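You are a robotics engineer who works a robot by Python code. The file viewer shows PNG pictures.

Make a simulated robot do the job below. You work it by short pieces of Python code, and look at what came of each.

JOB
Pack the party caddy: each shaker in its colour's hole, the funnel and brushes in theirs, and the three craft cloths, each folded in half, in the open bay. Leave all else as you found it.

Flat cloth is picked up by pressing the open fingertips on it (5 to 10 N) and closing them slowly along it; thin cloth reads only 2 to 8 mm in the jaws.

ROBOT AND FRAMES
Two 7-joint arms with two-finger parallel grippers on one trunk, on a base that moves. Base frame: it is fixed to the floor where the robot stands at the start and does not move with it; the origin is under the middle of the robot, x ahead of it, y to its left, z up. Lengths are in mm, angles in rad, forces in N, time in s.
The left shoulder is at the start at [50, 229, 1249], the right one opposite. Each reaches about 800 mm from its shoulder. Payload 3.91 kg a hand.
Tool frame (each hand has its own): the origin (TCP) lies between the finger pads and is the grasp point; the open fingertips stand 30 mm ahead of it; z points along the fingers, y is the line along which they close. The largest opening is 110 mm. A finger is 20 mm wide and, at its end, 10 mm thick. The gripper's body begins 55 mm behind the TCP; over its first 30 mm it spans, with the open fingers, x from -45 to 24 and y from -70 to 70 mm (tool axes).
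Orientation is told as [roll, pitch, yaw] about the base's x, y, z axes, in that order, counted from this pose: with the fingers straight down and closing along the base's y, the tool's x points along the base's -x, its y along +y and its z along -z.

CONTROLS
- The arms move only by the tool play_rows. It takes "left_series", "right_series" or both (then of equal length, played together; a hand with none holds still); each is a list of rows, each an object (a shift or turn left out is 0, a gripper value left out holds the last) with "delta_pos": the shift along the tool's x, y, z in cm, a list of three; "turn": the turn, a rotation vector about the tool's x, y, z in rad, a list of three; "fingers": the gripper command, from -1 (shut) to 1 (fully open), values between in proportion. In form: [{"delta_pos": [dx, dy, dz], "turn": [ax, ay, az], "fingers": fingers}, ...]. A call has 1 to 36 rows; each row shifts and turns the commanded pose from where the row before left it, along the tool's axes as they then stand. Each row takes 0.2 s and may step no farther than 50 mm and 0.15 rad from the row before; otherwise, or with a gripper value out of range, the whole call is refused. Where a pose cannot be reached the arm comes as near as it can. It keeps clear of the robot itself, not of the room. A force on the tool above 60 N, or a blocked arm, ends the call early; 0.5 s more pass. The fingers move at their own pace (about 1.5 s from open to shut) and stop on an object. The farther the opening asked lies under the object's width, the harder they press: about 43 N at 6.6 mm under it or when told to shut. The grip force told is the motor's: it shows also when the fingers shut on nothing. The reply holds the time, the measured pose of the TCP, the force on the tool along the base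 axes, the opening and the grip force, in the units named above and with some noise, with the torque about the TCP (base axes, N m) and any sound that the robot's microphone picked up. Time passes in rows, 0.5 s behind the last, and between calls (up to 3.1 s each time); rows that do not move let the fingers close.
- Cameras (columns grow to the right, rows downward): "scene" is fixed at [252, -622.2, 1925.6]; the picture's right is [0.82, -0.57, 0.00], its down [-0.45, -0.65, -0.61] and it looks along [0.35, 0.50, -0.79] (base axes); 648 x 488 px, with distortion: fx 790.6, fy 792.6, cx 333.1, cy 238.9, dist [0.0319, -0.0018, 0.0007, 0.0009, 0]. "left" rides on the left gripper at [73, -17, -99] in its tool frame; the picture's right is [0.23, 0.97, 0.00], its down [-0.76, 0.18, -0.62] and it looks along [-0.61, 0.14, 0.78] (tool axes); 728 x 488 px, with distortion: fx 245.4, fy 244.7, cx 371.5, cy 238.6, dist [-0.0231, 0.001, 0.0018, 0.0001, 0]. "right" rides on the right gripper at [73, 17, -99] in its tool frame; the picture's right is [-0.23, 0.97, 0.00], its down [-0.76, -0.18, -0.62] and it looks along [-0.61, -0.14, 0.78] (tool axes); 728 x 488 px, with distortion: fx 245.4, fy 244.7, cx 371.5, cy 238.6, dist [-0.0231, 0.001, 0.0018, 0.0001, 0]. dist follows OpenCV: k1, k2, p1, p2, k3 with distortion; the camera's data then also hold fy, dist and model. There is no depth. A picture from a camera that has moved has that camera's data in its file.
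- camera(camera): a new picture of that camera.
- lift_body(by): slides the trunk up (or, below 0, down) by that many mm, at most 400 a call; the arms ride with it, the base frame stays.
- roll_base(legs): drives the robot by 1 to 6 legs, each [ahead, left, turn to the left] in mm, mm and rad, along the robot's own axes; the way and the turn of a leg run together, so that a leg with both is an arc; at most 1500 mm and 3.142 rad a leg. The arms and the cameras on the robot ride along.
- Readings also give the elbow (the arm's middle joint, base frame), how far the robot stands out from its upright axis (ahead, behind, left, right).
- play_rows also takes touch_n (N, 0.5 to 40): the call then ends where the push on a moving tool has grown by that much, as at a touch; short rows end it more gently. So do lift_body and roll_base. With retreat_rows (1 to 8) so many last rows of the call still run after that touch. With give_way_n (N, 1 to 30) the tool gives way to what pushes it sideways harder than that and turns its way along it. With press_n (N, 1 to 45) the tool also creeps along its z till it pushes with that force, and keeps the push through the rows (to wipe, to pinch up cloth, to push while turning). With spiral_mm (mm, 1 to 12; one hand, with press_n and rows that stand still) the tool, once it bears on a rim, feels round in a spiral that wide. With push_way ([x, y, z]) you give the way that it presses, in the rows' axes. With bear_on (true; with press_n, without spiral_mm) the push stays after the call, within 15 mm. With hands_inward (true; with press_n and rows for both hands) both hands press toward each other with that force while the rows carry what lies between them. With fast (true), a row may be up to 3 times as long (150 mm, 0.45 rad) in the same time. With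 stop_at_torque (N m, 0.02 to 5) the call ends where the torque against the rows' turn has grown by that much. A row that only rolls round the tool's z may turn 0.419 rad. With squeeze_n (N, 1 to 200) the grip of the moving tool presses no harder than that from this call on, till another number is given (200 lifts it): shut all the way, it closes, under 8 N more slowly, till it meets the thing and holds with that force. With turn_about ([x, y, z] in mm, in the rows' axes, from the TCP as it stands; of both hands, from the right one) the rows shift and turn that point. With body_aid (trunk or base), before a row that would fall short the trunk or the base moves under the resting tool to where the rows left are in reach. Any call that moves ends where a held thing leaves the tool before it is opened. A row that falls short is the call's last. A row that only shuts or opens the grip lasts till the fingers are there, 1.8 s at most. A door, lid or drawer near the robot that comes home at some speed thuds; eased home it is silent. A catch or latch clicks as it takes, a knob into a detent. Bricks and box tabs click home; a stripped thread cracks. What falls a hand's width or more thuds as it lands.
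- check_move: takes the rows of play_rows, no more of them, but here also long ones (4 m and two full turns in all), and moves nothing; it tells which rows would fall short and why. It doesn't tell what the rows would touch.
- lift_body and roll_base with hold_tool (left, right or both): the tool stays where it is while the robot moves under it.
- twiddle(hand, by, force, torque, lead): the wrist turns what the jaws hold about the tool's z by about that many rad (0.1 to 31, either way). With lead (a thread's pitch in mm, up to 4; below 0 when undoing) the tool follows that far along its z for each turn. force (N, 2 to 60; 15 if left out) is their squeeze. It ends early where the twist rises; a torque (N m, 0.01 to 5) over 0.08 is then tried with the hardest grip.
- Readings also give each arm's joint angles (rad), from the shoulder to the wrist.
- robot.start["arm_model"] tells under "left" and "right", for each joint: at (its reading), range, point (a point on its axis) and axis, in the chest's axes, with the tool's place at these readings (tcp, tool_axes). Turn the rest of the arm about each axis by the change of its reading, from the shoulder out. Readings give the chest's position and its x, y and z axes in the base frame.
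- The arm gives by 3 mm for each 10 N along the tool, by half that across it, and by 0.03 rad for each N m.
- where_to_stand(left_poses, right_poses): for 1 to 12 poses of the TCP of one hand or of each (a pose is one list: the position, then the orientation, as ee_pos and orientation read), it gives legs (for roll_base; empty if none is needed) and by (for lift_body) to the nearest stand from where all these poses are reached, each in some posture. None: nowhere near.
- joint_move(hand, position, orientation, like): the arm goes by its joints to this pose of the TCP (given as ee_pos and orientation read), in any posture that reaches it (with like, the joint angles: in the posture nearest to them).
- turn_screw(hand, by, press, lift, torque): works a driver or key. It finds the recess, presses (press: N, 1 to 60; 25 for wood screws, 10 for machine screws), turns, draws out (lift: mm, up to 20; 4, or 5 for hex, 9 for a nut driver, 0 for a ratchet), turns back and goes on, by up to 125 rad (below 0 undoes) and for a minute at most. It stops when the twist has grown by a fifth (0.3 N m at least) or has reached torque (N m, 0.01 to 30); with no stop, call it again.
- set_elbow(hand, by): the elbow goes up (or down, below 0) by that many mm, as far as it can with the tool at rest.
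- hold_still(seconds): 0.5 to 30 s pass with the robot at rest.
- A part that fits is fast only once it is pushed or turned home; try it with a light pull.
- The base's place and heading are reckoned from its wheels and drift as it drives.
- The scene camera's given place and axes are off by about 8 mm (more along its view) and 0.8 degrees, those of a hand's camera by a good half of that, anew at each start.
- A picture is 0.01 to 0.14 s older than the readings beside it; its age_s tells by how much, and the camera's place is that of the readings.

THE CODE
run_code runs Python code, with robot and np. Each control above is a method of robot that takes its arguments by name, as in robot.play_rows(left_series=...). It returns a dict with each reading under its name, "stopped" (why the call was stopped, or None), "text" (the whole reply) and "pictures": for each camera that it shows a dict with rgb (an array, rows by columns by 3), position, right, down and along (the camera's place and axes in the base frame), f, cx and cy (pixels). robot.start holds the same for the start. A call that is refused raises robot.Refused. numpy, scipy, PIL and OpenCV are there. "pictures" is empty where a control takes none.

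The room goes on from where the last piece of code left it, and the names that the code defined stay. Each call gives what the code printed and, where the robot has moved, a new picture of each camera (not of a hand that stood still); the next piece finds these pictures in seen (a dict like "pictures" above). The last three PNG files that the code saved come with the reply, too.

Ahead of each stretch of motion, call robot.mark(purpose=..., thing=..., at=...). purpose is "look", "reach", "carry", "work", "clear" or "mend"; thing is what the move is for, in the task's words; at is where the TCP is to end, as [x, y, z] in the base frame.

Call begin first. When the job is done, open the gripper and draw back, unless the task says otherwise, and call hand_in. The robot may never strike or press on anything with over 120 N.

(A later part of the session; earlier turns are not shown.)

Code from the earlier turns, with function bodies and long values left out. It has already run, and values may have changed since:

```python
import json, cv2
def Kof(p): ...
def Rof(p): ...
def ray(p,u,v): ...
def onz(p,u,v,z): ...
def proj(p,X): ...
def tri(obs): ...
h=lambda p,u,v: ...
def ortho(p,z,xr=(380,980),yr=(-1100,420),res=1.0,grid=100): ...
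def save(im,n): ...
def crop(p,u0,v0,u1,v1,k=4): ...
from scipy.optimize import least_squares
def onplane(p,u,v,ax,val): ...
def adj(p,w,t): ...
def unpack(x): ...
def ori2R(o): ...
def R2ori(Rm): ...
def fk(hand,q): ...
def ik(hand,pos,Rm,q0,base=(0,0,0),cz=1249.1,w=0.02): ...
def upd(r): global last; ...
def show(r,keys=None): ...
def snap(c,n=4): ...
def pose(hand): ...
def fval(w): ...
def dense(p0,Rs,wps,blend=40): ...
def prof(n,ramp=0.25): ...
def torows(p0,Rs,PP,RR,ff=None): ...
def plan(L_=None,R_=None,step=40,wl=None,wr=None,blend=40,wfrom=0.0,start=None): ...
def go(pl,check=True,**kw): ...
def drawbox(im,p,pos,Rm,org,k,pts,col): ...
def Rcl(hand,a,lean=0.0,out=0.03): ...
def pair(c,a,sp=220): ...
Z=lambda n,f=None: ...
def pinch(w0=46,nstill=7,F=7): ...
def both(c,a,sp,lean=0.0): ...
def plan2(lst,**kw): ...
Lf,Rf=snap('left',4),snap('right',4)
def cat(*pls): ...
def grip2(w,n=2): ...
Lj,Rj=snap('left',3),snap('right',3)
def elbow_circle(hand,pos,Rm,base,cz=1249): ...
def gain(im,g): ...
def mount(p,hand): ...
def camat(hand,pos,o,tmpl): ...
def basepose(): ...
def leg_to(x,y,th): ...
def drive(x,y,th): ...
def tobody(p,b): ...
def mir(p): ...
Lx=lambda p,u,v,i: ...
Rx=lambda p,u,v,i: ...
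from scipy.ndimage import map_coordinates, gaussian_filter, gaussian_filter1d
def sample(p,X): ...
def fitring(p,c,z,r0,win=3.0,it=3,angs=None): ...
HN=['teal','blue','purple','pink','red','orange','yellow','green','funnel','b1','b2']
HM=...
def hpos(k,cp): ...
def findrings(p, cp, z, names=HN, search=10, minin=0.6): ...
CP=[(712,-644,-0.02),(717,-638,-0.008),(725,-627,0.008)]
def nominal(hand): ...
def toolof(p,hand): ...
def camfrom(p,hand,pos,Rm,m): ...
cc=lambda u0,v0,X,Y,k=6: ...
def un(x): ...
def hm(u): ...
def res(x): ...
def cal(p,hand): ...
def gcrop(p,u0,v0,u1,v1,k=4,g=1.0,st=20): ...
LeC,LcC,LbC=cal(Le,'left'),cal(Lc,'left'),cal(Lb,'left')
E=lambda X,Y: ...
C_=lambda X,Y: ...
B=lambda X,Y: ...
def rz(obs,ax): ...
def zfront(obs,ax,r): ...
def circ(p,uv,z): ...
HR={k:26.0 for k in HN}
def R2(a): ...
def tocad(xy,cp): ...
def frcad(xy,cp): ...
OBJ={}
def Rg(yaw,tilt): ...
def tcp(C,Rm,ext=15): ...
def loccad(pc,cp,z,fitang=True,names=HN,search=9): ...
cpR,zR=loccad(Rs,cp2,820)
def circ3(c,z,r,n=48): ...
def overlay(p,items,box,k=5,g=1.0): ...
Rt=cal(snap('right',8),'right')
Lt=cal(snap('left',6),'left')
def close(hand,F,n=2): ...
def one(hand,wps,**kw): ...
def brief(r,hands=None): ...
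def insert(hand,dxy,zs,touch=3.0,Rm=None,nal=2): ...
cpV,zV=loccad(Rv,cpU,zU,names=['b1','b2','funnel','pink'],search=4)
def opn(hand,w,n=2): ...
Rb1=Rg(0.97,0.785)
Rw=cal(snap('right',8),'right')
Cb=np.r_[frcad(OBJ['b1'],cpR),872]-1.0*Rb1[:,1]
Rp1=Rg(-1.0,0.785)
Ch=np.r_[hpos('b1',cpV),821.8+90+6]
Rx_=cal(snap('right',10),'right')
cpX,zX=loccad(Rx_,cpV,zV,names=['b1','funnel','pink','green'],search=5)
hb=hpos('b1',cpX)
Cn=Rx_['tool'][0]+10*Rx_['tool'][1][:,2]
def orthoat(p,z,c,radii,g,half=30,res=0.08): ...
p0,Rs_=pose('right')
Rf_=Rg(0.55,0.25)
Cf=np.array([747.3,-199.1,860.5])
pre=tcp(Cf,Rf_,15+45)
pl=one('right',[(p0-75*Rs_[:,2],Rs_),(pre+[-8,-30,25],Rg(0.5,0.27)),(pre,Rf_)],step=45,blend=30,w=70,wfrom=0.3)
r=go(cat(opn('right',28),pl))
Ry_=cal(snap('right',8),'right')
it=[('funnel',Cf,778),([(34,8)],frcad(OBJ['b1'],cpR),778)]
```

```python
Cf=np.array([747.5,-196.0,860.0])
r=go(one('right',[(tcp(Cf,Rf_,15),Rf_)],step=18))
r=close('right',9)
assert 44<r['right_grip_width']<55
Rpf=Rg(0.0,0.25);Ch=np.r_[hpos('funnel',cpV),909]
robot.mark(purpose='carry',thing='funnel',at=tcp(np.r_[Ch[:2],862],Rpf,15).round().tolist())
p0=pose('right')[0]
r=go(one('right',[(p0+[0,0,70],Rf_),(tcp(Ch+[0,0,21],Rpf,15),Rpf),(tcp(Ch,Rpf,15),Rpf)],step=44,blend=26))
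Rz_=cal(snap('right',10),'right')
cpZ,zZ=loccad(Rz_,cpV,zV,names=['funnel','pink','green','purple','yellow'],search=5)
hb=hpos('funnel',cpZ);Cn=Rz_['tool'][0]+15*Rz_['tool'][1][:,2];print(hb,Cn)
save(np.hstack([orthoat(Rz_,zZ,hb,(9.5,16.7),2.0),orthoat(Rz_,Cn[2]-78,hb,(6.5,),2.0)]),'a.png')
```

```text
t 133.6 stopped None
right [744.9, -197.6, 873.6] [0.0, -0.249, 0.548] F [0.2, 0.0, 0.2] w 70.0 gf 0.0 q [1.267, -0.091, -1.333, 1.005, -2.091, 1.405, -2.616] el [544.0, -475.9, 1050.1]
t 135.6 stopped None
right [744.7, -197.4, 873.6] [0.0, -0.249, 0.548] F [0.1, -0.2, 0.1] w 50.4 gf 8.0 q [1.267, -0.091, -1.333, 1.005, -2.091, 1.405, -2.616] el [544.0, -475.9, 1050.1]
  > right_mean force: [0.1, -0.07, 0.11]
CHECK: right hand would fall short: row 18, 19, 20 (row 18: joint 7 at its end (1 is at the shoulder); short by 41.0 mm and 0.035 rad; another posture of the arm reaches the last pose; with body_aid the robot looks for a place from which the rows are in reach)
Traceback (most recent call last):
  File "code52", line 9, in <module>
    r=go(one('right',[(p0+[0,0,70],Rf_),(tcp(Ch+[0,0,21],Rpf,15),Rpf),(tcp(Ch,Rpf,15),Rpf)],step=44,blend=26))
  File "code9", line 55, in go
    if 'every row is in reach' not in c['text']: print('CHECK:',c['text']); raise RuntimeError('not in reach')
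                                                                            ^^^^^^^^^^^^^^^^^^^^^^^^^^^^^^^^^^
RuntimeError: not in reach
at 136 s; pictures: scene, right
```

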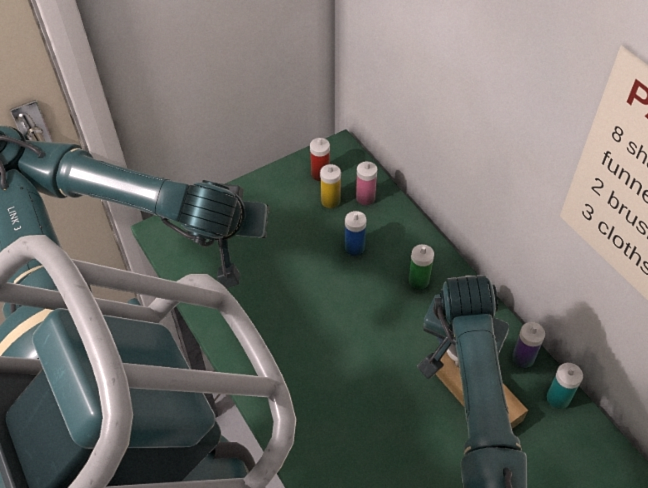

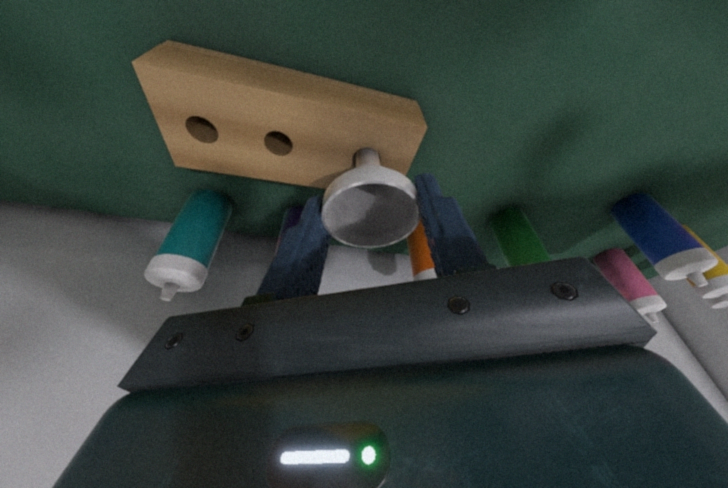

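```python
p0=pose('right')[0]
for yw in (-0.25,-0.35):
    Rpf=Rg(yw,0.25)
    wp=[(p0+[0,0,70],Rf_),(tcp(Ch+[0,0,21],Rpf,15),Rpf),(tcp(Ch,Rpf,15),Rpf)]
    t_=robot.check_move(**one('right',wp+[(tcp(Ch-[0,0,50],Rpf,15),Rpf)],step=48,blend=26))['text'];print(yw,t_)
    if 'every row' in t_: break
else: raise SystemExit
r=go(one('right',wp,step=44,blend=26))
Rz_=cal(snap('right',10),'right')
cpZ,zZ=loccad(Rz_,cpV,zV,names=['funnel','pink','green','purple','yellow'],search=5)
hb=hpos('funnel',cpZ);Cn=Rz_['tool'][0]+15*Rz_['tool'][1][:,2];print(hb,Cn)
save(np.hstack([orthoat(Rz_,zZ,hb,(9.5,16.7),2.0),orthoat(Rz_,Cn[2]-78,hb,(6.5,),2.0)]),'a.png')
```

```text
-0.25 every row is in reach
t 140.4 stopped None
right [723.0, -867.1, 922.0] [-0.004, -0.248, -0.243] F [0.0, 0.0, 0.1] w 50.4 gf 7.3 q [1.134, 1.176, -1.0, 1.11, -1.827, 1.398, -2.998] el [381.9, -806.0, 1089.1]
rings ['funnel', 'pink', 'purple'] -> [724.667, -620.662, 0.018, 820.541] cost 1.1
[ 724.33 -866.83] [ 727.28 -867.23  907.94]
at 140 s; pictures: scene, right, a.png
```

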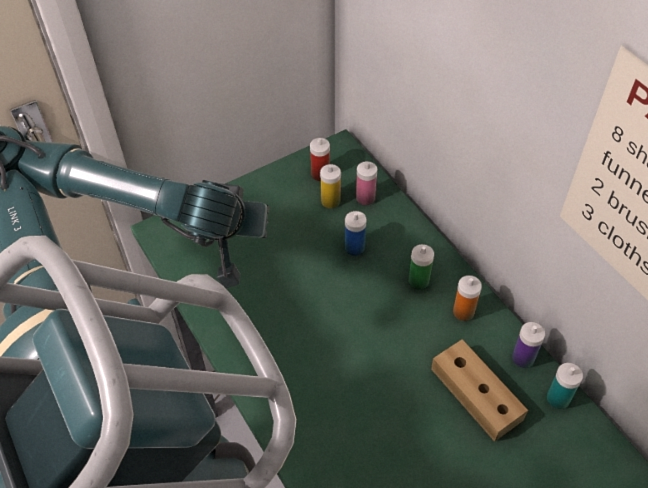

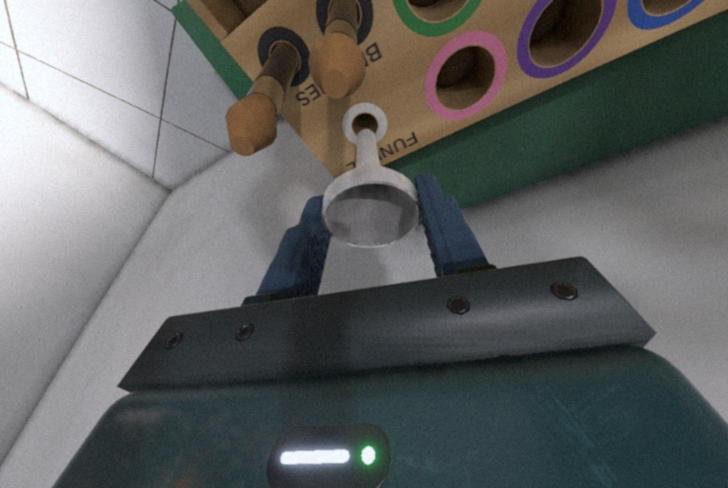

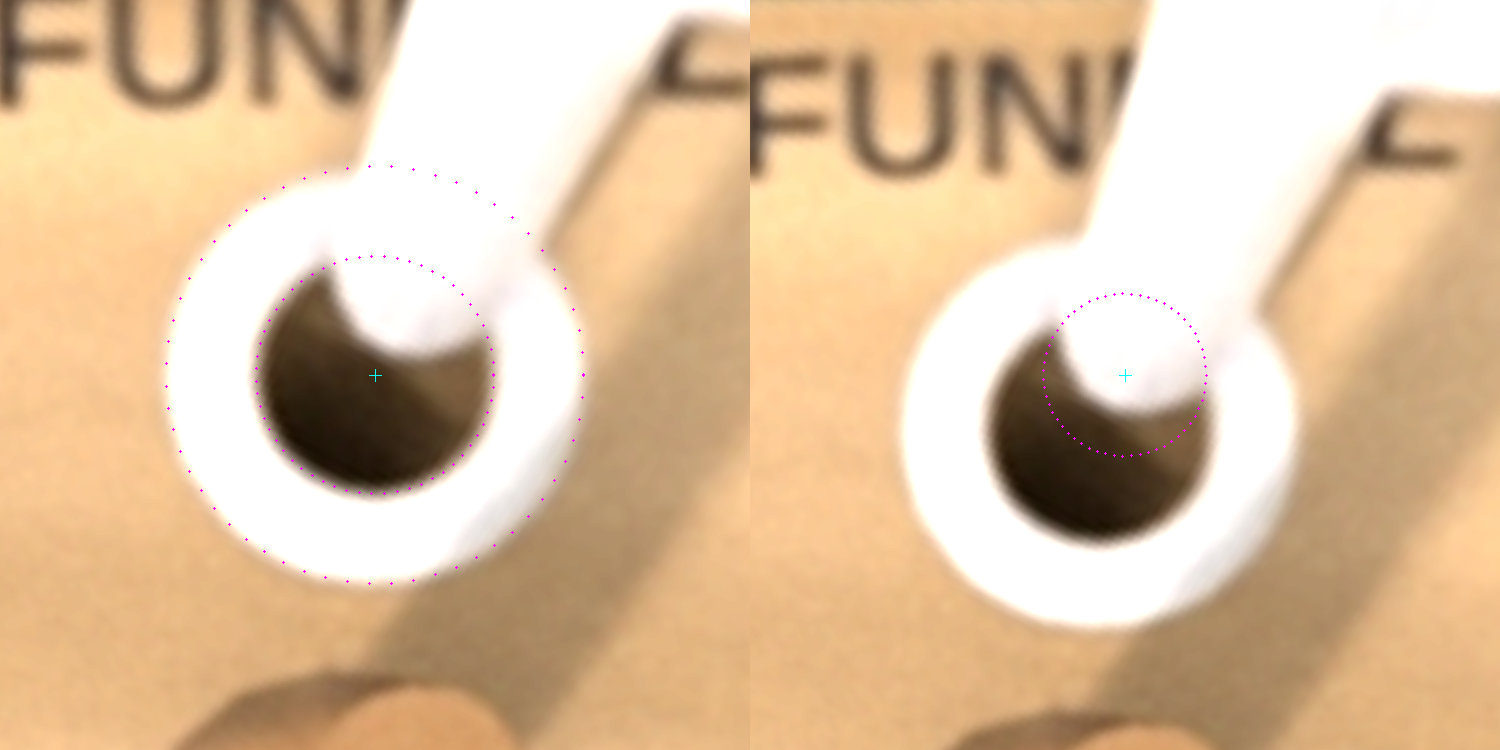

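```python
pos_,Rm_t=Rz_['tool']
for n,uv in (('b1',(339,80)),('b2',(246,146))):
    X=onz(Rz_,*uv,915.5);loc=Rm_t.T@(X-(pos_+[-3.3,1.1,-48]));print(n,X,hpos(n,cpZ),loc)
    assert loc[0]>29 or loc[2]>-50
r=insert('right',[-3.3,1.1],[2,3,2.5,2.5,3,4,5,5,5,4,3,2,2,2,2,2,2],touch=2.5)
```

```text
b1 [ 663.89 -846.24  915.5 ] [ 663.74 -846.89] [ 47.59   4.62 -54.34]
b2 [ 666.11 -886.75  915.5 ] [ 664.62 -889.1 ] [ 36.06 -34.15 -51.3 ]
t 144.4 stopped stopped in row 17 (right hand): the force on the tool changed by as much as was asked; the commanded pose now lies on the row's line, as far along as the tool got
right [720.0, -865.5, 875.7] [0.002, -0.25, -0.248] F [-0.1, 0.1, 0.4] w 50.4 gf 7.6 q [1.037, 1.169, -1.018, 1.105, -1.812, 1.283, -2.986] el [378.0, -805.0, 1076.1]
  > stopped in row 17 (right hand): the force on the tool changed by as much as was asked; the commanded pose now lies on the row's line, as far along as the tool got
went down 46.3
at 144 s; pictures: scene, right
```

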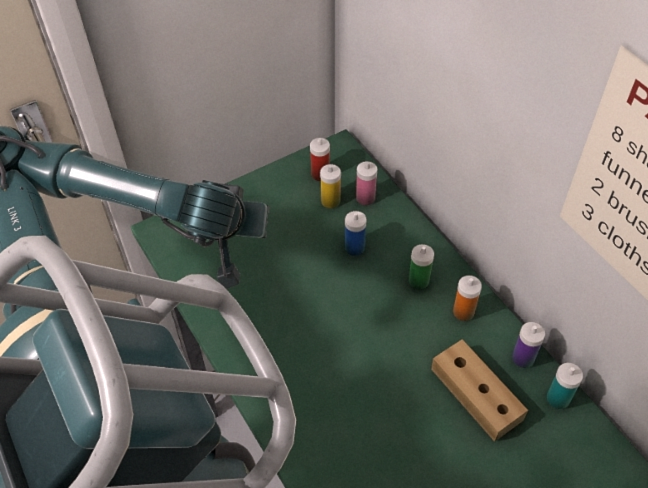

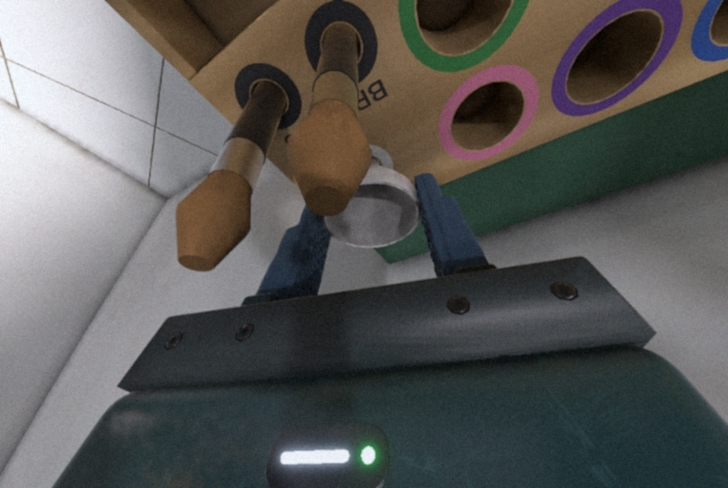

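```python
robot.mark(purpose='clear',thing='funnel',at=[620,-815,1000])
p0,Rs_=pose('right')
r=go(cat(opn('right',66),one('right',[(p0+[0,0,115],Rs_),([620,-815,1005],Rg(-0.45,0.25))],step=36,blend=25)))
Raa=cal(snap('right',6),'right')
# shaker places from the views at this stand
def nozz(p,u_,v_,z): return onz(p,u_,v_,z)
print('blue',tri([(Lt,213.5,131),(Ry_,656,248)]),'pink',tri([(Lt,241,180),(Ry_,627,291)]),'yellow',tri([(Lt,282,183),(Ry_,692,268)]),'red',nozz(Ry_,704,281,874))
for k in('blue','pink','yellow','red'): print(k,frcad(OBJ[k],cpV))
qL0=np.array([1.6,0.4,-1.9,1.2,-1.3,0.9,-1.8])
for base in ((182,-418,-0.4),(182,-428,-0.4),(178,-415,-0.45)):
    print(base)
    for k,yaw in (('red',0.8),('pink',0.85)):
        Rm=Rg(yaw,0.62);P=tcp(np.r_[frcad(OBJ[k],cpV),853],Rm);q,e,pts=ik('left',P,Rm,qL0,base,1136);print('  pick',k,q,round(e,1),round(np.linalg.norm(pts[5]-pts[1])))
    for k,yaw,z in (('pink',-1.0,860),('green',-0.85,860)):
        Rm=Rg(yaw,0.62);P=tcp(np.r_[hpos(k,cpV),z],Rm);q,e,pts=ik('left',P,Rm,qL0,base,1136);print('  place',k,q,round(e,1),round(np.linalg.norm(pts[5]-pts[1])))
```

```text
t 147.3 stopped None
right [619.7, -814.8, 1005.3] [0.004, -0.255, -0.452] F [0.0, 0.3, -0.1] w 65.6 gf 0.1 q [1.122, 1.541, -0.946, 1.738, -1.707, 1.545, -2.489] el [284.0, -837.0, 1136.1]
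blue (array([747.33, 108.8 , 869.41]), array([2.45, 2.45])) pink (array([828.32, 199.25, 868.76]), array([0.9, 0.9])) yellow (array([765.49, 226.57, 866.64]), array([2.53, 2.53])) red [773.11 261.15 874.  ]
blue [735.44  97.99]
pink [814.04 182.1 ]
yellow [751.39 207.39]
red [773.81 273.95]
(182, -418, -0.4)
  pick red [ 1.47  1.61 -2.    0.87 -1.59  0.63 -2.52] 0.0 570
  pick pink [ 1.54  1.56 -1.97  1.12 -1.97  0.81 -2.04] 0.0 539
  place pink [ 1.5  -0.24 -1.98  0.63 -1.51  0.69 -2.77] 0.1 593
  place green [ 1.61 -0.26 -2.11  0.92 -1.73  0.73 -2.17] 0.0 565
(182, -428, -0.4)
  pick red [ 1.47  1.59 -2.03  0.8  -1.49  0.61 -2.6 ] 0.0 578
  pick pink [ 1.54  1.55 -1.98  1.07 -1.93  0.79 -2.08] 0.0 545
  place pink [ 1.52 -0.19 -1.99  0.72 -1.55  0.68 -2.71] 0.1 585
  place green [ 1.63 -0.22 -2.11  0.99 -1.77  0.72 -2.13] 0.0 556
(178, -415, -0.45)
  pick red [ 1.45  1.67 -1.99  0.87 -1.56  0.62 -2.53] 0.0 570
  pick pink [ 1.5   1.63 -1.93  1.13 -1.96  0.8  -2.04] 0.0 537
  place pink [ 1.52 -0.16 -2.    0.7  -1.54  0.68 -2.7 ] 0.1 586
  place green [ 1.62 -0.19 -2.11  0.97 -1.76  0.73 -2.13] 0.0 559
at 147 s; pictures: scene, right
```

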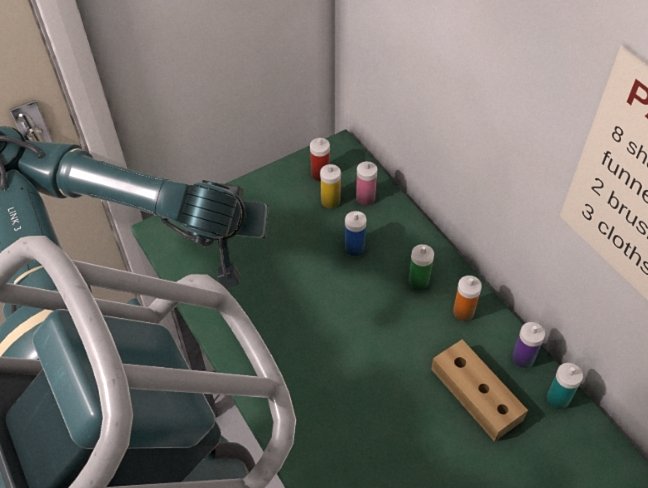

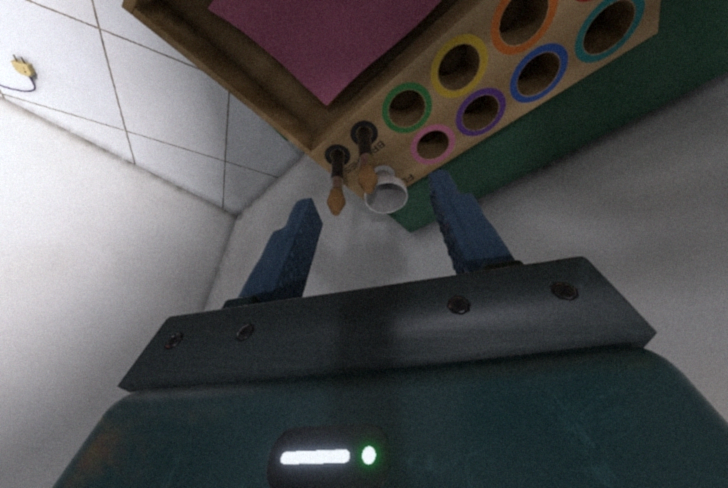

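```python
ACT=('left',)
robot.mark(purpose='reach',thing='pink shaker',at=[812,180,868])
r=drive(180,-424,-0.42)
La=cal(snap('left',6),'left')
it=[('shaker',frcad(OBJ[k],cpV),780) for k in HN[:8]]
save(overlay(La,it,(0,0,728,330),2,1.1),'a.png')
```

```text
leg [8.828416492104035, -125.25032424589206, -0.4384016034105467]
t 149.4 stopped None
left [647.5, -199.4, 999.7] [0.002, -0.615, 0.461] F [0.1, 0.3, -0.1] w 54.0 gf 0.0 q [2.208, 1.562, -2.124, 2.492, -2.107, 1.747, -1.401] el [464.0, 39.0, 1140.1]
[179.1, -421.3, -0.421] (np.float64(179.0), np.float64(-423.7), np.float64(-0.418823362931611))
at 149 s; pictures: scene, right, left, a.png
```

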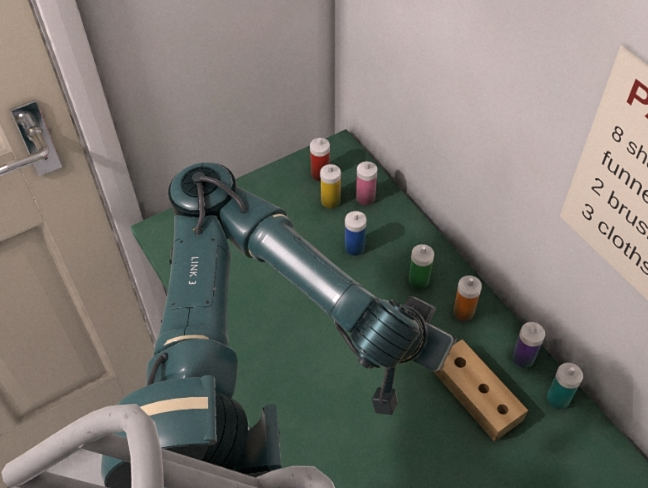

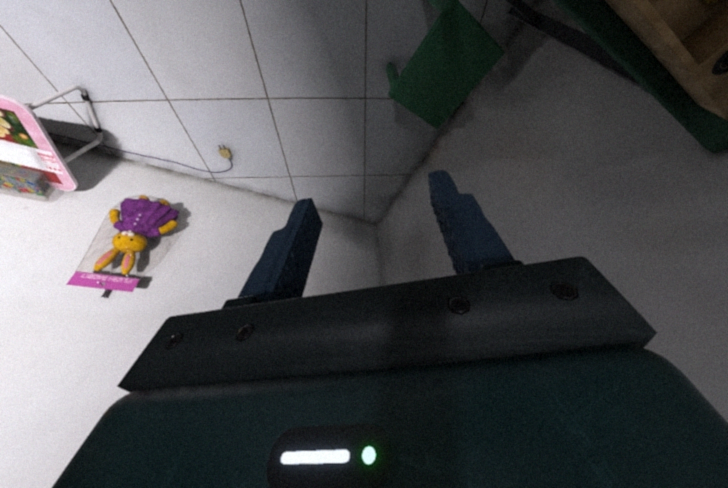

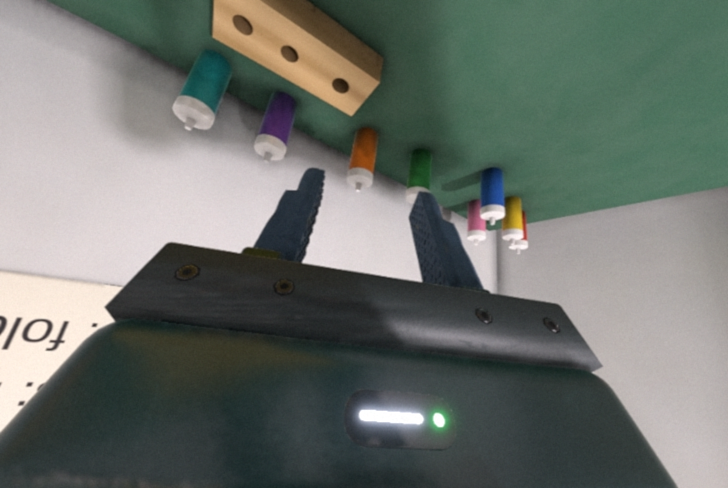

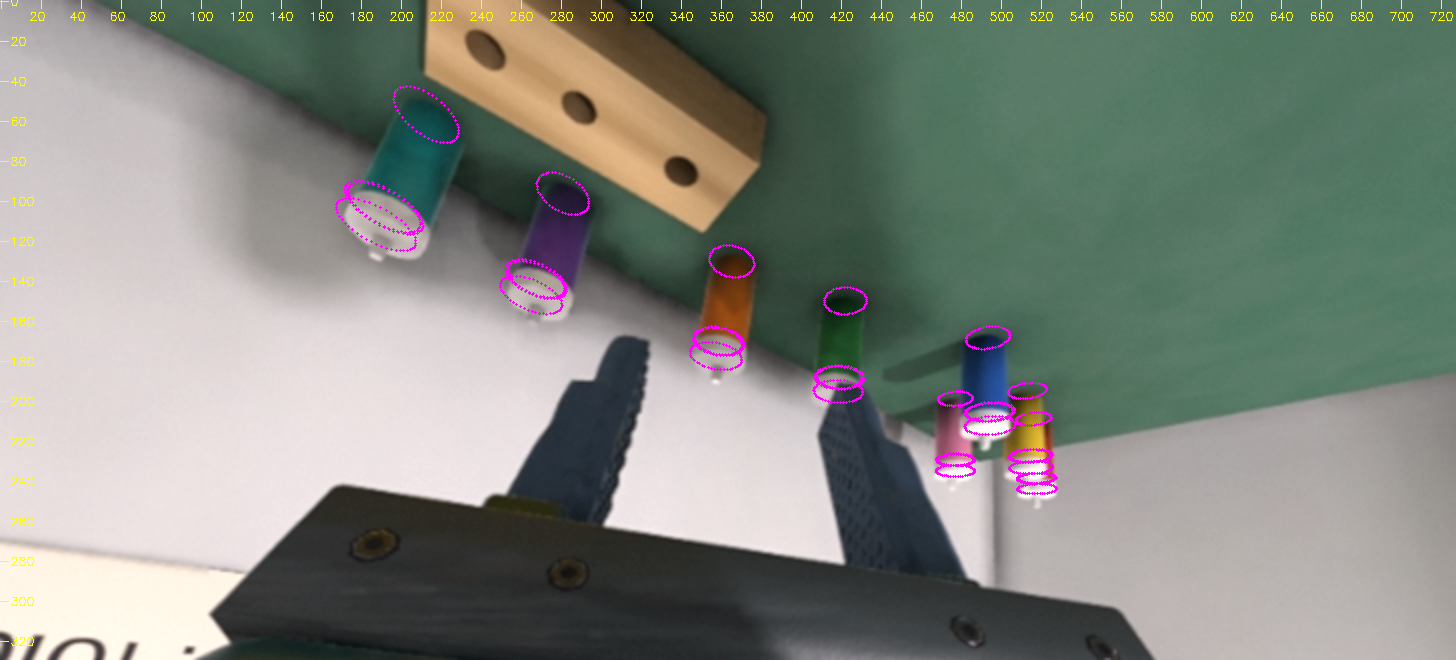

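```python
SH=dict(rb=17.0,rc=18.3,h1=70.0,h2=82.0)
def shcontour(p,c,tilt=(0,0),parts='sbc',zs=(12,22,32,42,52,62),S=SH):
    c=np.array(c,float);v=c[:2]-p['position'][:2];D=np.linalg.norm(v);a0=np.arctan2(v[1],v[0]);P=[];T_=[];K=[]
    def pt(a,r,z): return c+[r*np.cos(a)+tilt[0]*(z-76),r*np.sin(a)+tilt[1]*(z-76),z]
    if 's' in parts:
        for sg in(1,-1):
            a=a0+sg*(np.pi/2+np.arcsin(S['rb']/D))
            for z in zs: P.append(pt(a,S['rb'],z));T_.append(pt(a,S['rb'],z+1));K.append('s')
    for key,r_,z,off in(('b',S['rb'],0,np.pi),('c',S['rc'],S['h1'],np.pi),('t',S['rc'],S['h2'],0)):
        if key in parts:
            for a in a0+off+np.linspace(-1.0,1.0,11): P.append(pt(a,r_,z));T_.append(pt(a+.02,r_,z));K.append(key)
    uv=proj(p,P);t=proj(p,T_)-uv;t/=np.linalg.norm(t,axis=1)[:,None];return uv,np.c_[-t[:,1],t[:,0]],np.array(K)
def edges(p,uv,n,w):
    im=p.setdefault('_f',p['rgb'].astype(np.float32));ss=np.arange(-w-1,w+1.01,0.25)
    Q=uv[:,None]+n[:,None]*ss[None,:,None]
    v=np.stack([map_coordinates(im[:,:,c],[Q[...,1],Q[...,0]],order=1,mode='nearest') for c in range(3)],-1)
    g=np.linalg.norm(gaussian_filter1d(v,2.5,axis=1,order=1,mode='nearest'),axis=2)[:,4:-4];j=g.argmax(1)
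    ok=(j>0)&(j<g.shape[1]-1)&(uv[:,1]>w+1)&(g.max(1)>0.5)
    return uv+n*ss[4:-4][j][:,None],ok,g.max(1)
def fitsh(p,c,sz=0.5,parts='sbc',ws=(5,3,2),**kw):
    c0=np.array(c,float);c=c0.copy()
    for w in ws:
        uv,n,K=shcontour(p,c,parts=parts,**kw);E_,ok,g=edges(p,uv,n,w);wt=np.where(K=='b',0.5,1.0)*ok
        def f(x):
            uv2,n2,_=shcontour(p,x,parts=parts,**kw);return np.r_[((uv2-E_)*n2).sum(1)*wt/0.5,(x[2]-c0[2])/sz]
        r_=least_squares(f,c,loss='soft_l1');c=r_.x
    return c,float((np.abs(r_.fun[:-1])[ok]<1.5).sum()/len(ok))
def showsh(p,cs,box,k=5,g=1.2,parts='sbct'):
    im=gcrop(p,*box,k,g)
    for c in cs:
        for q in (shcontour(p,c,parts=parts)[0]-box[:2]+.5)*k: cv2.circle(im,(int(q[0]),int(q[1])),2,(255,0,255),-1)
    return im
nz={'teal':(188.3,127.5),'purple':(267,160),'orange':(357.5,189.3),'blue':(492.5,222.7),'pink':(476,243),'red':(518,251.7)}
def f(x): return np.r_[np.concatenate([(proj(La,np.r_[frcad(OBJ[k],x[:3]),x[3]])[0]-uv)*(0.3 if k=='red' else 1) for k,uv in nz.items()]),(x[3]-876)/1.5]
r_=least_squares(f,np.r_[cpV,876]);cpL=r_.x[:3];print(np.round(r_.x,3),r_.fun)
SP={}
for k in HN[:8]:
    c=np.r_[frcad(OBJ[k],cpL),780];SP[k]=c
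    if k in('teal','purple','orange','green','blue'): print(k,c,fitsh(La,c,ws=(2.5,2)))
    else: print(k,c)
save(showsh(La,list(SP.values()),(160,30,540,270),4),'a.png')
```

```text
[ 725.05 -614.58    0.02  876.44] [ 0.78 -0.29 -1.08  0.29  0.09 -0.02  0.51 -0.07 -0.25 -0.17 -0.57 -0.05  0.29]
teal [ 856.74 -307.36  780.  ] (array([ 859.32, -308.77,  780.14]), 0.7647058823529411)
blue [740.94 104.01 780.  ] (array([743.35, 106.37, 780.09]), 0.9117647058823529)
purple [ 856.74 -225.63  780.  ] (array([ 858.43, -225.5 ,  780.07]), 0.7058823529411765)
pink [820.14 187.55 780.  ]
red [780.57 279.68 780.  ]
orange [ 827.11 -105.83  780.  ] (array([ 829.04, -104.41,  780.22]), 0.7941176470588235)
yellow [757.67 213.29 780.  ]
green [796.55 -13.64 780.  ] (array([801.24, -12.64, 779.85]), 0.7647058823529411)
at 149 s; pictures: a.png
```

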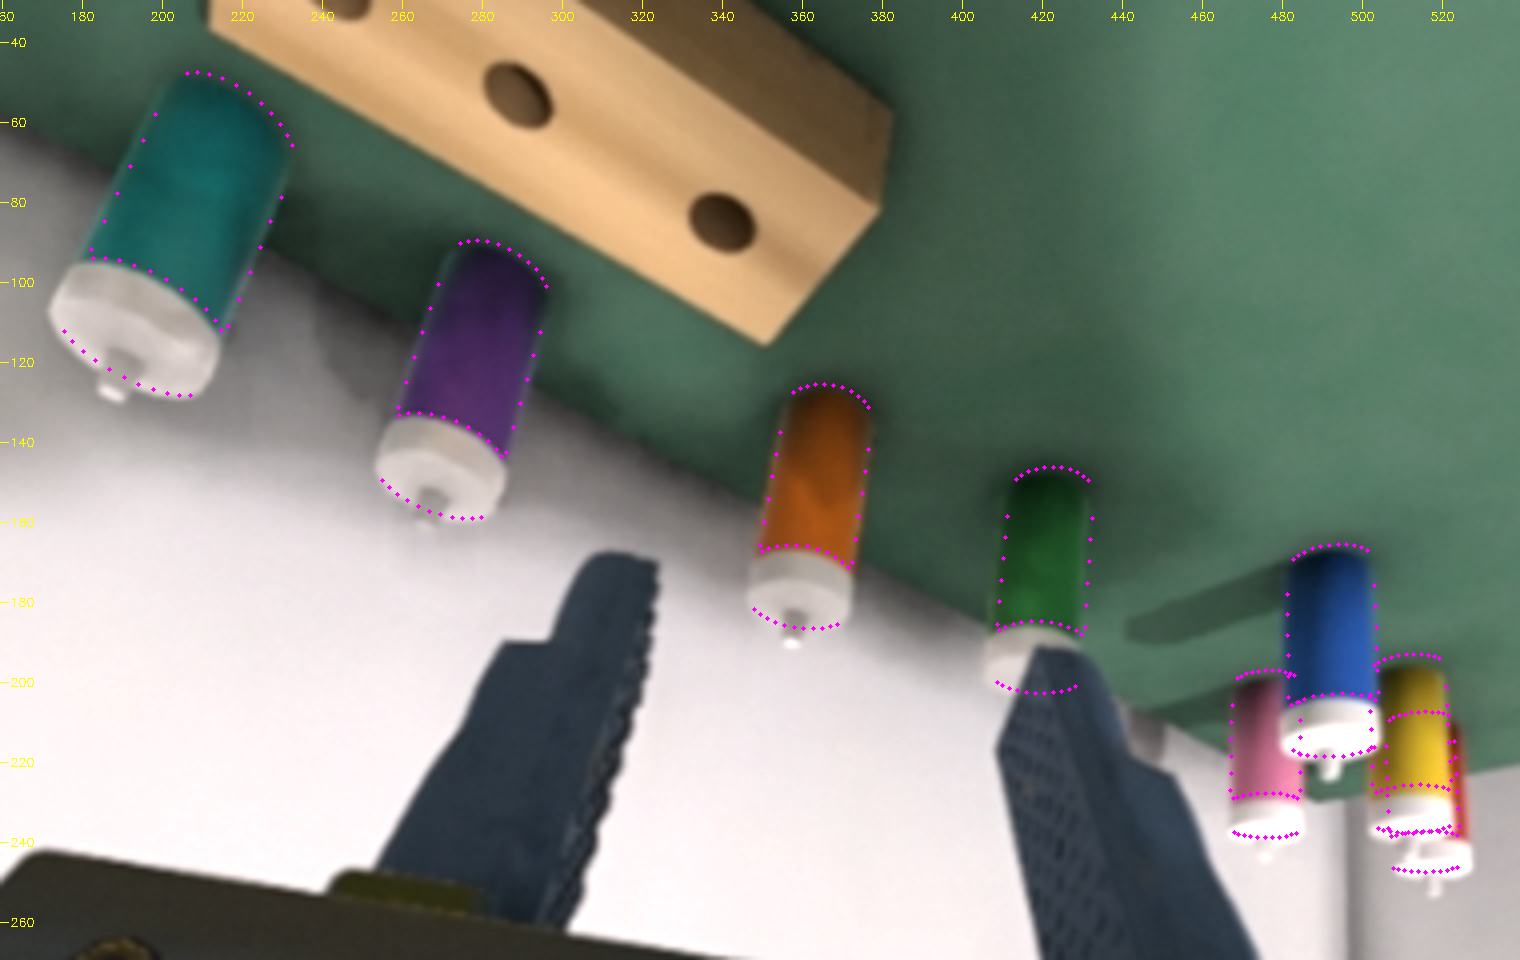

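```python
for k in('teal','purple','orange','green','blue'): SP[k]=fitsh(La,SP[k],ws=(2.5,2))[0]
for k in('pink','yellow','red'): SP[k]=SP[k]+[3.5,3.5,0]
TL=0.62;HC=76.0
def pregrasp(k,yaw,back=50):
    Rm=Rg(yaw,TL);return tcp(SP[k]+[0,0,HC],Rm,15+back),Rm
def lookat(k):
    p=cal(snap('left',6),'left');c,q=fitsh(p,SP[k],sz=0.6,ws=(7,4,2),zs=(8,16,24,32,40,48,56,64));print(k,'was',SP[k],'now',c,'fit',round(q,2))
    uv=proj(p,c+[0,0,50])[0].astype(int);box=(uv[0]-90,max(0,uv[1]-85),uv[0]+90,max(0,uv[1]-85)+170)
    save(showsh(p,[c],box,4),'a.png');return p,c,q
YP={'pink':0.97}
pre,Rm=pregrasp('pink',YP['pink'])
robot.mark(purpose='reach',thing='pink shaker',at=tcp(SP['pink']+[0,0,HC],Rm).round().tolist())
r=go(one('left',[(pre-45*Rm[:,2]+[0,0,5],Rm),(pre,Rm)],step=44,blend=35,w=49))
Pk,c,q=lookat('pink')
```

```text
t 152.3 stopped None
left [802.6, 160.1, 909.3] [0.002, -0.623, 0.965] F [0.2, 0.2, 0.1] w 48.8 gf 0.0 q [2.066, 1.635, -2.271, 1.206, -2.108, 1.059, -1.969] el [446.0, 48.0, 1123.1]
pink was [823.64 191.05 780.  ] now [817.2  188.67 786.8 ] fit 0.66
at 152 s; pictures: scene, left, a.png
```

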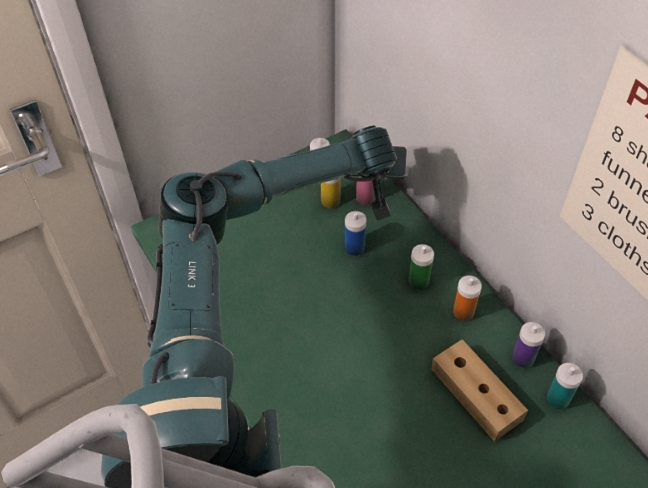

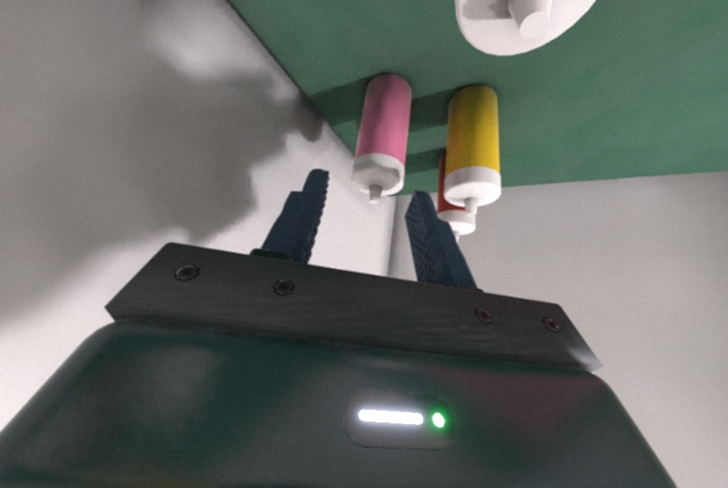

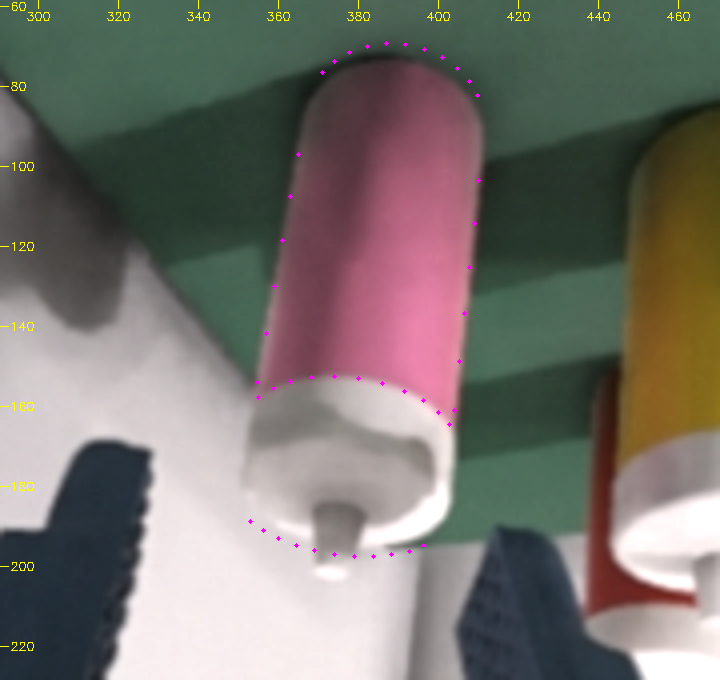

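```python
G=[('1',[LbC,LeC,LcC],{'teal':([856.2,-338.5],[0]),'purple':([859.3,-256.4],[0,1]),'orange':([834.4,-135],[0,1,2])},779.0),
   ('A',[Rt,Rw,Ry_],{'teal':(frcad(OBJ['teal'],cpR),[0,1,2]),'purple':(frcad(OBJ['purple'],cpR),[1])},777.5),
   ('B',[La,Pk],{'pink':([822,193],[1]),'yellow':([760,218],[1]),'teal':(SP['teal'][:2],[0]),'purple':(SP['purple'][:2],[0]),'orange':(SP['orange'][:2],[0])},780.0)]
keys=[(gi,k) for gi,g in enumerate(G) for k in g[2]];pics=[(gi,j) for gi,g in enumerate(G) for j in range(len(g[1]))]
def unp(x):
    S_=dict(rb=x[0],rc=x[1],h1=x[2],h2=x[3]);return S_,x[4],x[5:8],x[8:8+2*len(keys)].reshape(-1,2),x[8+2*len(keys):].reshape(-1,6)
def conts(x):
    S_,b0,zt_,XY,Ee=unp(x);out=[]
    for (gi,k),xy in zip(keys,XY):
        for j in G[gi][2][k][1]:
            e=Ee[pics.index((gi,j))];p=adj(G[gi][1][j],e[:3],e[3:])
            a_=shcontour(p,np.r_[xy,zt_[gi]],parts='sct',S=S_);b_=shcontour(p,np.r_[xy,zt_[gi]+b0],parts='b',S=S_)
            out.append((G[gi][1][j],np.r_[a_[0],b_[0]],np.r_[a_[1],b_[1]],np.r_[a_[2],b_[2]]))
    return out
x=np.r_[17.1,18.4,70,82,1,[g[3] for g in G],np.concatenate([np.array(G[gi][2][k][0],float) for gi,k in keys]),np.zeros(6*len(pics))]
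for w in (5,3,2):
    Es=[edges(p,uv,n,w) for p,uv,n,K in conts(x)]
    def f(x):
        S_,b0,zt_,XY,Ee=unp(x)
        return np.concatenate([((uv-E_[0])*n).sum(1)*E_[1]/0.7 for (p,uv,n,K),E_ in zip(conts(x),Es)]+[(Ee[:,:3]/0.003).ravel(),(Ee[:,3:]/1.0).ravel(),[(b0-1)/1.0,(zt_[0]-780)/1.5,(zt_[1]-777.5)/1.5,(zt_[2]-780.5)/1.5]])
    so2=least_squares(f,x,loss='soft_l1',x_scale='jac',max_nfev=25);x=so2.x
S_,b0,zt_,XY,Ee=unp(x);print(S_,b0,zt_);print(dict(zip(keys,XY.round(1).tolist())));print(Ee[-2:])
print('hole radii',[round(fitring(cal(p,hd),v[0],z,19.3,win=1.2)[1],2) for p,hd,z,o in((Lf,'left',824.5,'Lf'),(Lj,'left',824.5,'Lj')) for v in [findrings(cal(p,hd),CP[0 if o=='Lf' else 1],z)[k] for k in('teal','blue','red','orange')]])
```

```text
{'rb': np.float64(17.670426830147985), 'rc': np.float64(18.1043463666775), 'h1': np.float64(70.50004100540534), 'h2': np.float64(82.43385746734934)} 1.0394969766295357 [781.13 776.11 780.71]
{(0, 'teal'): [853.7, -339.5], (0, 'purple'): [856.0, -257.2], (0, 'orange'): [831.8, -136.6], (1, 'teal'): [854.3, -312.2], (1, 'purple'): [853.7, -230.3], (2, 'pink'): [819.7, 193.7], (2, 'yellow'): [759.7, 221.2], (2, 'teal'): [858.3, -308.3], (2, 'purple'): [857.3, -225.1], (2, 'orange'): [828.7, -104.6]}
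[[ 0.    0.   -0.   -0.   -0.    0.81]
 [-0.    0.   -0.    0.   -0.   -1.04]]
hole radii [np.float64(18.51), np.float64(18.66), np.float64(18.39), np.float64(18.73), np.float64(18.47), np.float64(18.6), np.float64(18.39), np.float64(18.69)]
at 152 s; pictures: none, as the robot has not moved
```

```python
SH.update(rb=17.67,rc=18.1,h1=70.5,h2=82.4)
_old=shcontour
def shcontour(p,c,tilt=(0,0),parts='sbc',zs=(12,22,32,42,52,62),S=SH):
    o=[]
    if parts.replace('b',''): o.append(_old(p,c,tilt,parts.replace('b',''),zs,S))
    if 'b' in parts: o.append(_old(p,np.array(c,float)+[0,0,1.0],tilt,'b',zs,S))
    return tuple(np.concatenate([q[i] for q in o]) for i in range(3))
for (gi,k),xy in zip(keys,XY):
    if gi==2: SP[k]=np.r_[xy,781.0]
SP['red']=SP['yellow']+[23,66.4,0]
c,q=fitsh(Pk,SP['pink'],sz=0.3,parts='sbct',ws=(3,2));print(c,q);SP['pink']=c
ZC=824.5
def carry(k,yawp,pickR,zsafe=968,hover=7,check_only=False,step=47):
    Rp_=Rg(yawp,TL);Ch=np.r_[hpos(k,cpL),ZC+HC+hover];p0=pose('left')[0]
    top=tcp(np.r_[Ch[:2],zsafe],Rp_)
    wp=[([p0[0],p0[1],top[2]],pickR),(top,Rp_),(tcp(Ch,Rp_),Rp_)]
    pl=one('left',wp,step=step,blend=30)
    if check_only: return robot.check_move(**one('left',wp+[(tcp(Ch-[0,0,48],Rp_),Rp_)],step=90,blend=30))['text']
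    robot.mark(purpose='carry',thing=k+' shaker',at=tcp(np.r_[Ch[:2],ZC+HC-38],Rp_).round().tolist())
    print('rows',len(pl['left_series']));return go(pl)
def grasp(k,Rm):
    r=go(one('left',[(tcp(SP[k]+[0,0,HC],Rm),Rm)],step=18));r=close('left',14)
    assert 31<r['left_grip_width']<40; return r
Rm=Rg(YP['pink'],TL)
r=grasp('pink',Rm)
Pg=cal(snap('left',6),'left');Cg=Pg['tool'][0]+15*Pg['tool'][1][:,2];print('C',Cg)
print(carry('pink',-1.0,Rm,check_only=True))
save(showsh(Pg,[SP['pink']],(290,40,480,280),4),'a.png')
```

```text
[820.17 194.52 781.32] 0.7555555555555555
t 153.6 stopped None
left [815.1, 186.7, 869.8] [0.004, -0.623, 0.972] F [0.2, 0.2, 0.3] w 48.8 gf 0.0 q [1.874, 1.494, -2.363, 0.979, -1.876, 0.826, -1.991] el [480.0, 30.0, 1132.1]
t 155.1 stopped None
left [815.0, 187.0, 869.4] [0.0, -0.615, 0.974] F [0.2, 0.1, 0.1] w 36.0 gf 12.3 q [1.871, 1.492, -2.361, 0.972, -1.859, 0.824, -2.005] el [481.1, 29.7, 1132.0]
  > left_mean force: [0.19, 0.06, 0.09]
C [820.57 193.44 856.18]
every row is in reach
at 155 s; pictures: scene, left, a.png
```

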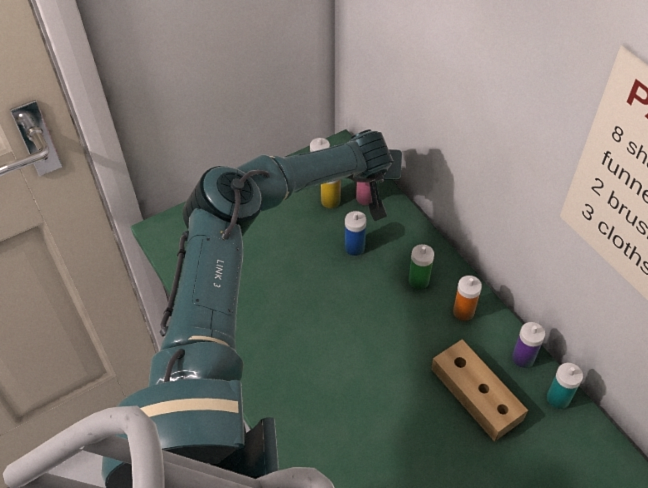

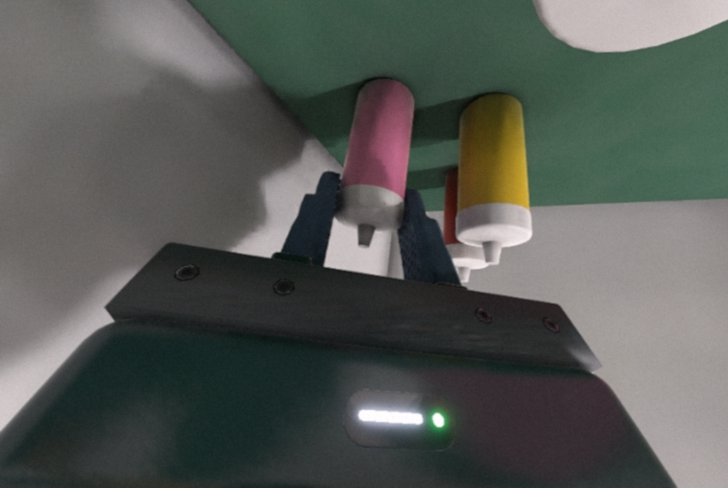

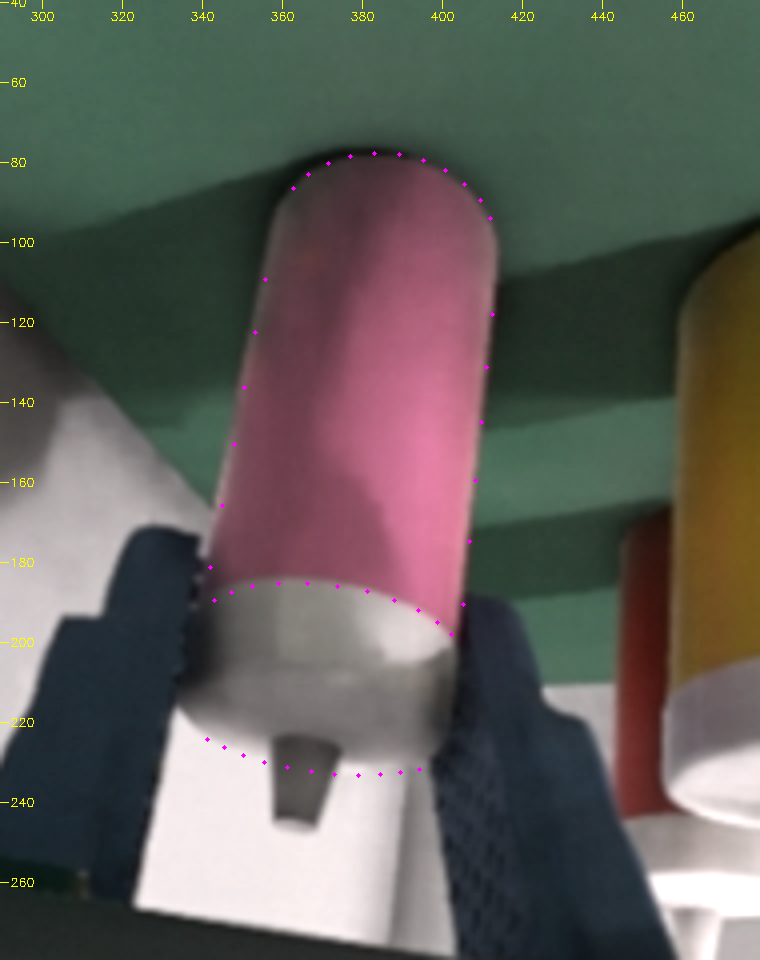

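```python
def inhand(p,c):
    c2,q=fitsh(p,c,sz=1.0,parts='sbct',ws=(3,2),zs=(8,16,24,32,40,48,56));pos,Rm=p['tool']
    print('at grip',c2,round(q,2),'rel C',c2-(pos+15*Rm[:,2]));return Rm.T@(c2+[0,0,HC]-pos),Rm.T@np.array([0,0,1.])
def hoverfit(k,ref):
    global cpL
    p=cal(snap('left',8),'left');pos,Rm=p['tool'];top=pos+Rm@ref[0];ax=Rm@ref[1];t0_=ax[:2]/ax[2]
    x0=np.r_[top-[0,0,HC],t0_];x=x0.copy();zs=(5,12,19,26,33,40,47,54)
    for w in (4,2.5,2):
        uv,n,K=shcontour(p,x[:3],x[3:],'sbct',zs);E_,ok,g=edges(p,uv,n,w)
        def f(y):
            uv2,n2,_=shcontour(p,y[:3],y[3:],'sbct',zs);return np.r_[((uv2-E_)*n2).sum(1)*ok/0.7,(y[:3]-x0[:3])/0.4,(y[3:]-x0[3:])/0.02]
        x=least_squares(f,x,loss='soft_l1').x
    foot=x[:3]+np.r_[-x[3:]*HC,0]
    o=findrings(p,cpL,ZC,names=[n_ for n_ in HN[:8] if n_ not in DONE],search=7,minin=0.45)
    ks=list(o);UV=np.array([proj(p,o[n_][0])[0] for n_ in ks]);W=np.array([o[n_][2]**2 for n_ in ks])
    def g_(y):
        X=np.array([np.r_[frcad(HM[n_],y[:3]),y[3]] for n_ in ks])
        rr=[W[i]*(o[n_][1]*(p['position'][2]-y[3])/(p['position'][2]-ZC)-HR[n_])/0.2 for i,n_ in enumerate(ks)]
        return np.r_[((proj(p,X)-UV)*W[:,None]/0.3).ravel(),rr,(y[2]-cpL[2])/0.008,(y[3]-ZC)/1.0]
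    y=least_squares(g_,np.r_[cpL,ZC]).x;hb=frcad(HM[k],y[:3])
    print('rings',{n_:(round(v[1],1),round(v[2],2)) for n_,v in o.items()},'caddy',y.round(3).tolist())
    print('foot',foot,'(rigid',x0[:3]+np.r_[-x0[3:]*HC,0],') tilt',x[3:].round(3).tolist(),'hole',hb,'d',hb-foot[:2],'gap',round(foot[2]-y[3],1))
    box=(270,0,490,250);im=gcrop(p,*box,4,1.3)
    for q in (shcontour(p,x[:3],x[3:],'sbct',zs)[0]-box[:2]+.5)*4: cv2.circle(im,(int(q[0]),int(q[1])),2,(255,255,0),-1)
    for rr in (19,26):
        for q in (proj(p,circ3(hb,y[3],rr))-box[:2]+.5)*4: cv2.circle(im,(int(q[0]),int(q[1])),1,(0,255,255),-1)
    save(im,'a.png');cpL=y[:3]
    return hb-foot[:2],foot[2]-y[3],p
DONE=[]
ref=inhand(Pg,SP['pink'])
r=carry('pink',-1.0,Rm,hover=9)
d,gap,Ph=hoverfit('pink',ref)
```

```text
at grip [821.04 194.85 780.21] 0.57 rel C [  0.46   1.41 -75.96]
rows 31
t 161.9 stopped None
left [723.7, -780.8, 920.0] [0.007, -0.616, -0.998] F [0.0, 0.0, -0.5] w 36.0 gf 12.2 q [1.541, -0.096, -1.765, 0.838, -1.738, 0.841, -2.669] el [578.1, -405.0, 1121.1]
rings {'purple': (np.float64(26.3), np.float64(0.68)), 'pink': (np.float64(26.4), np.float64(0.68)), 'green': (np.float64(26.2), np.float64(0.67))} caddy [729.613, -619.61, 0.017, 825.439]
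foot [ 731.56 -789.21  830.86] (rigid [ 731.28 -789.2   830.74] ) tilt [-0.011, -0.001] hole [ 732.62 -793.5 ] d [ 1.06 -4.29] gap 5.4
at 162 s; pictures: scene, left, a.png
```

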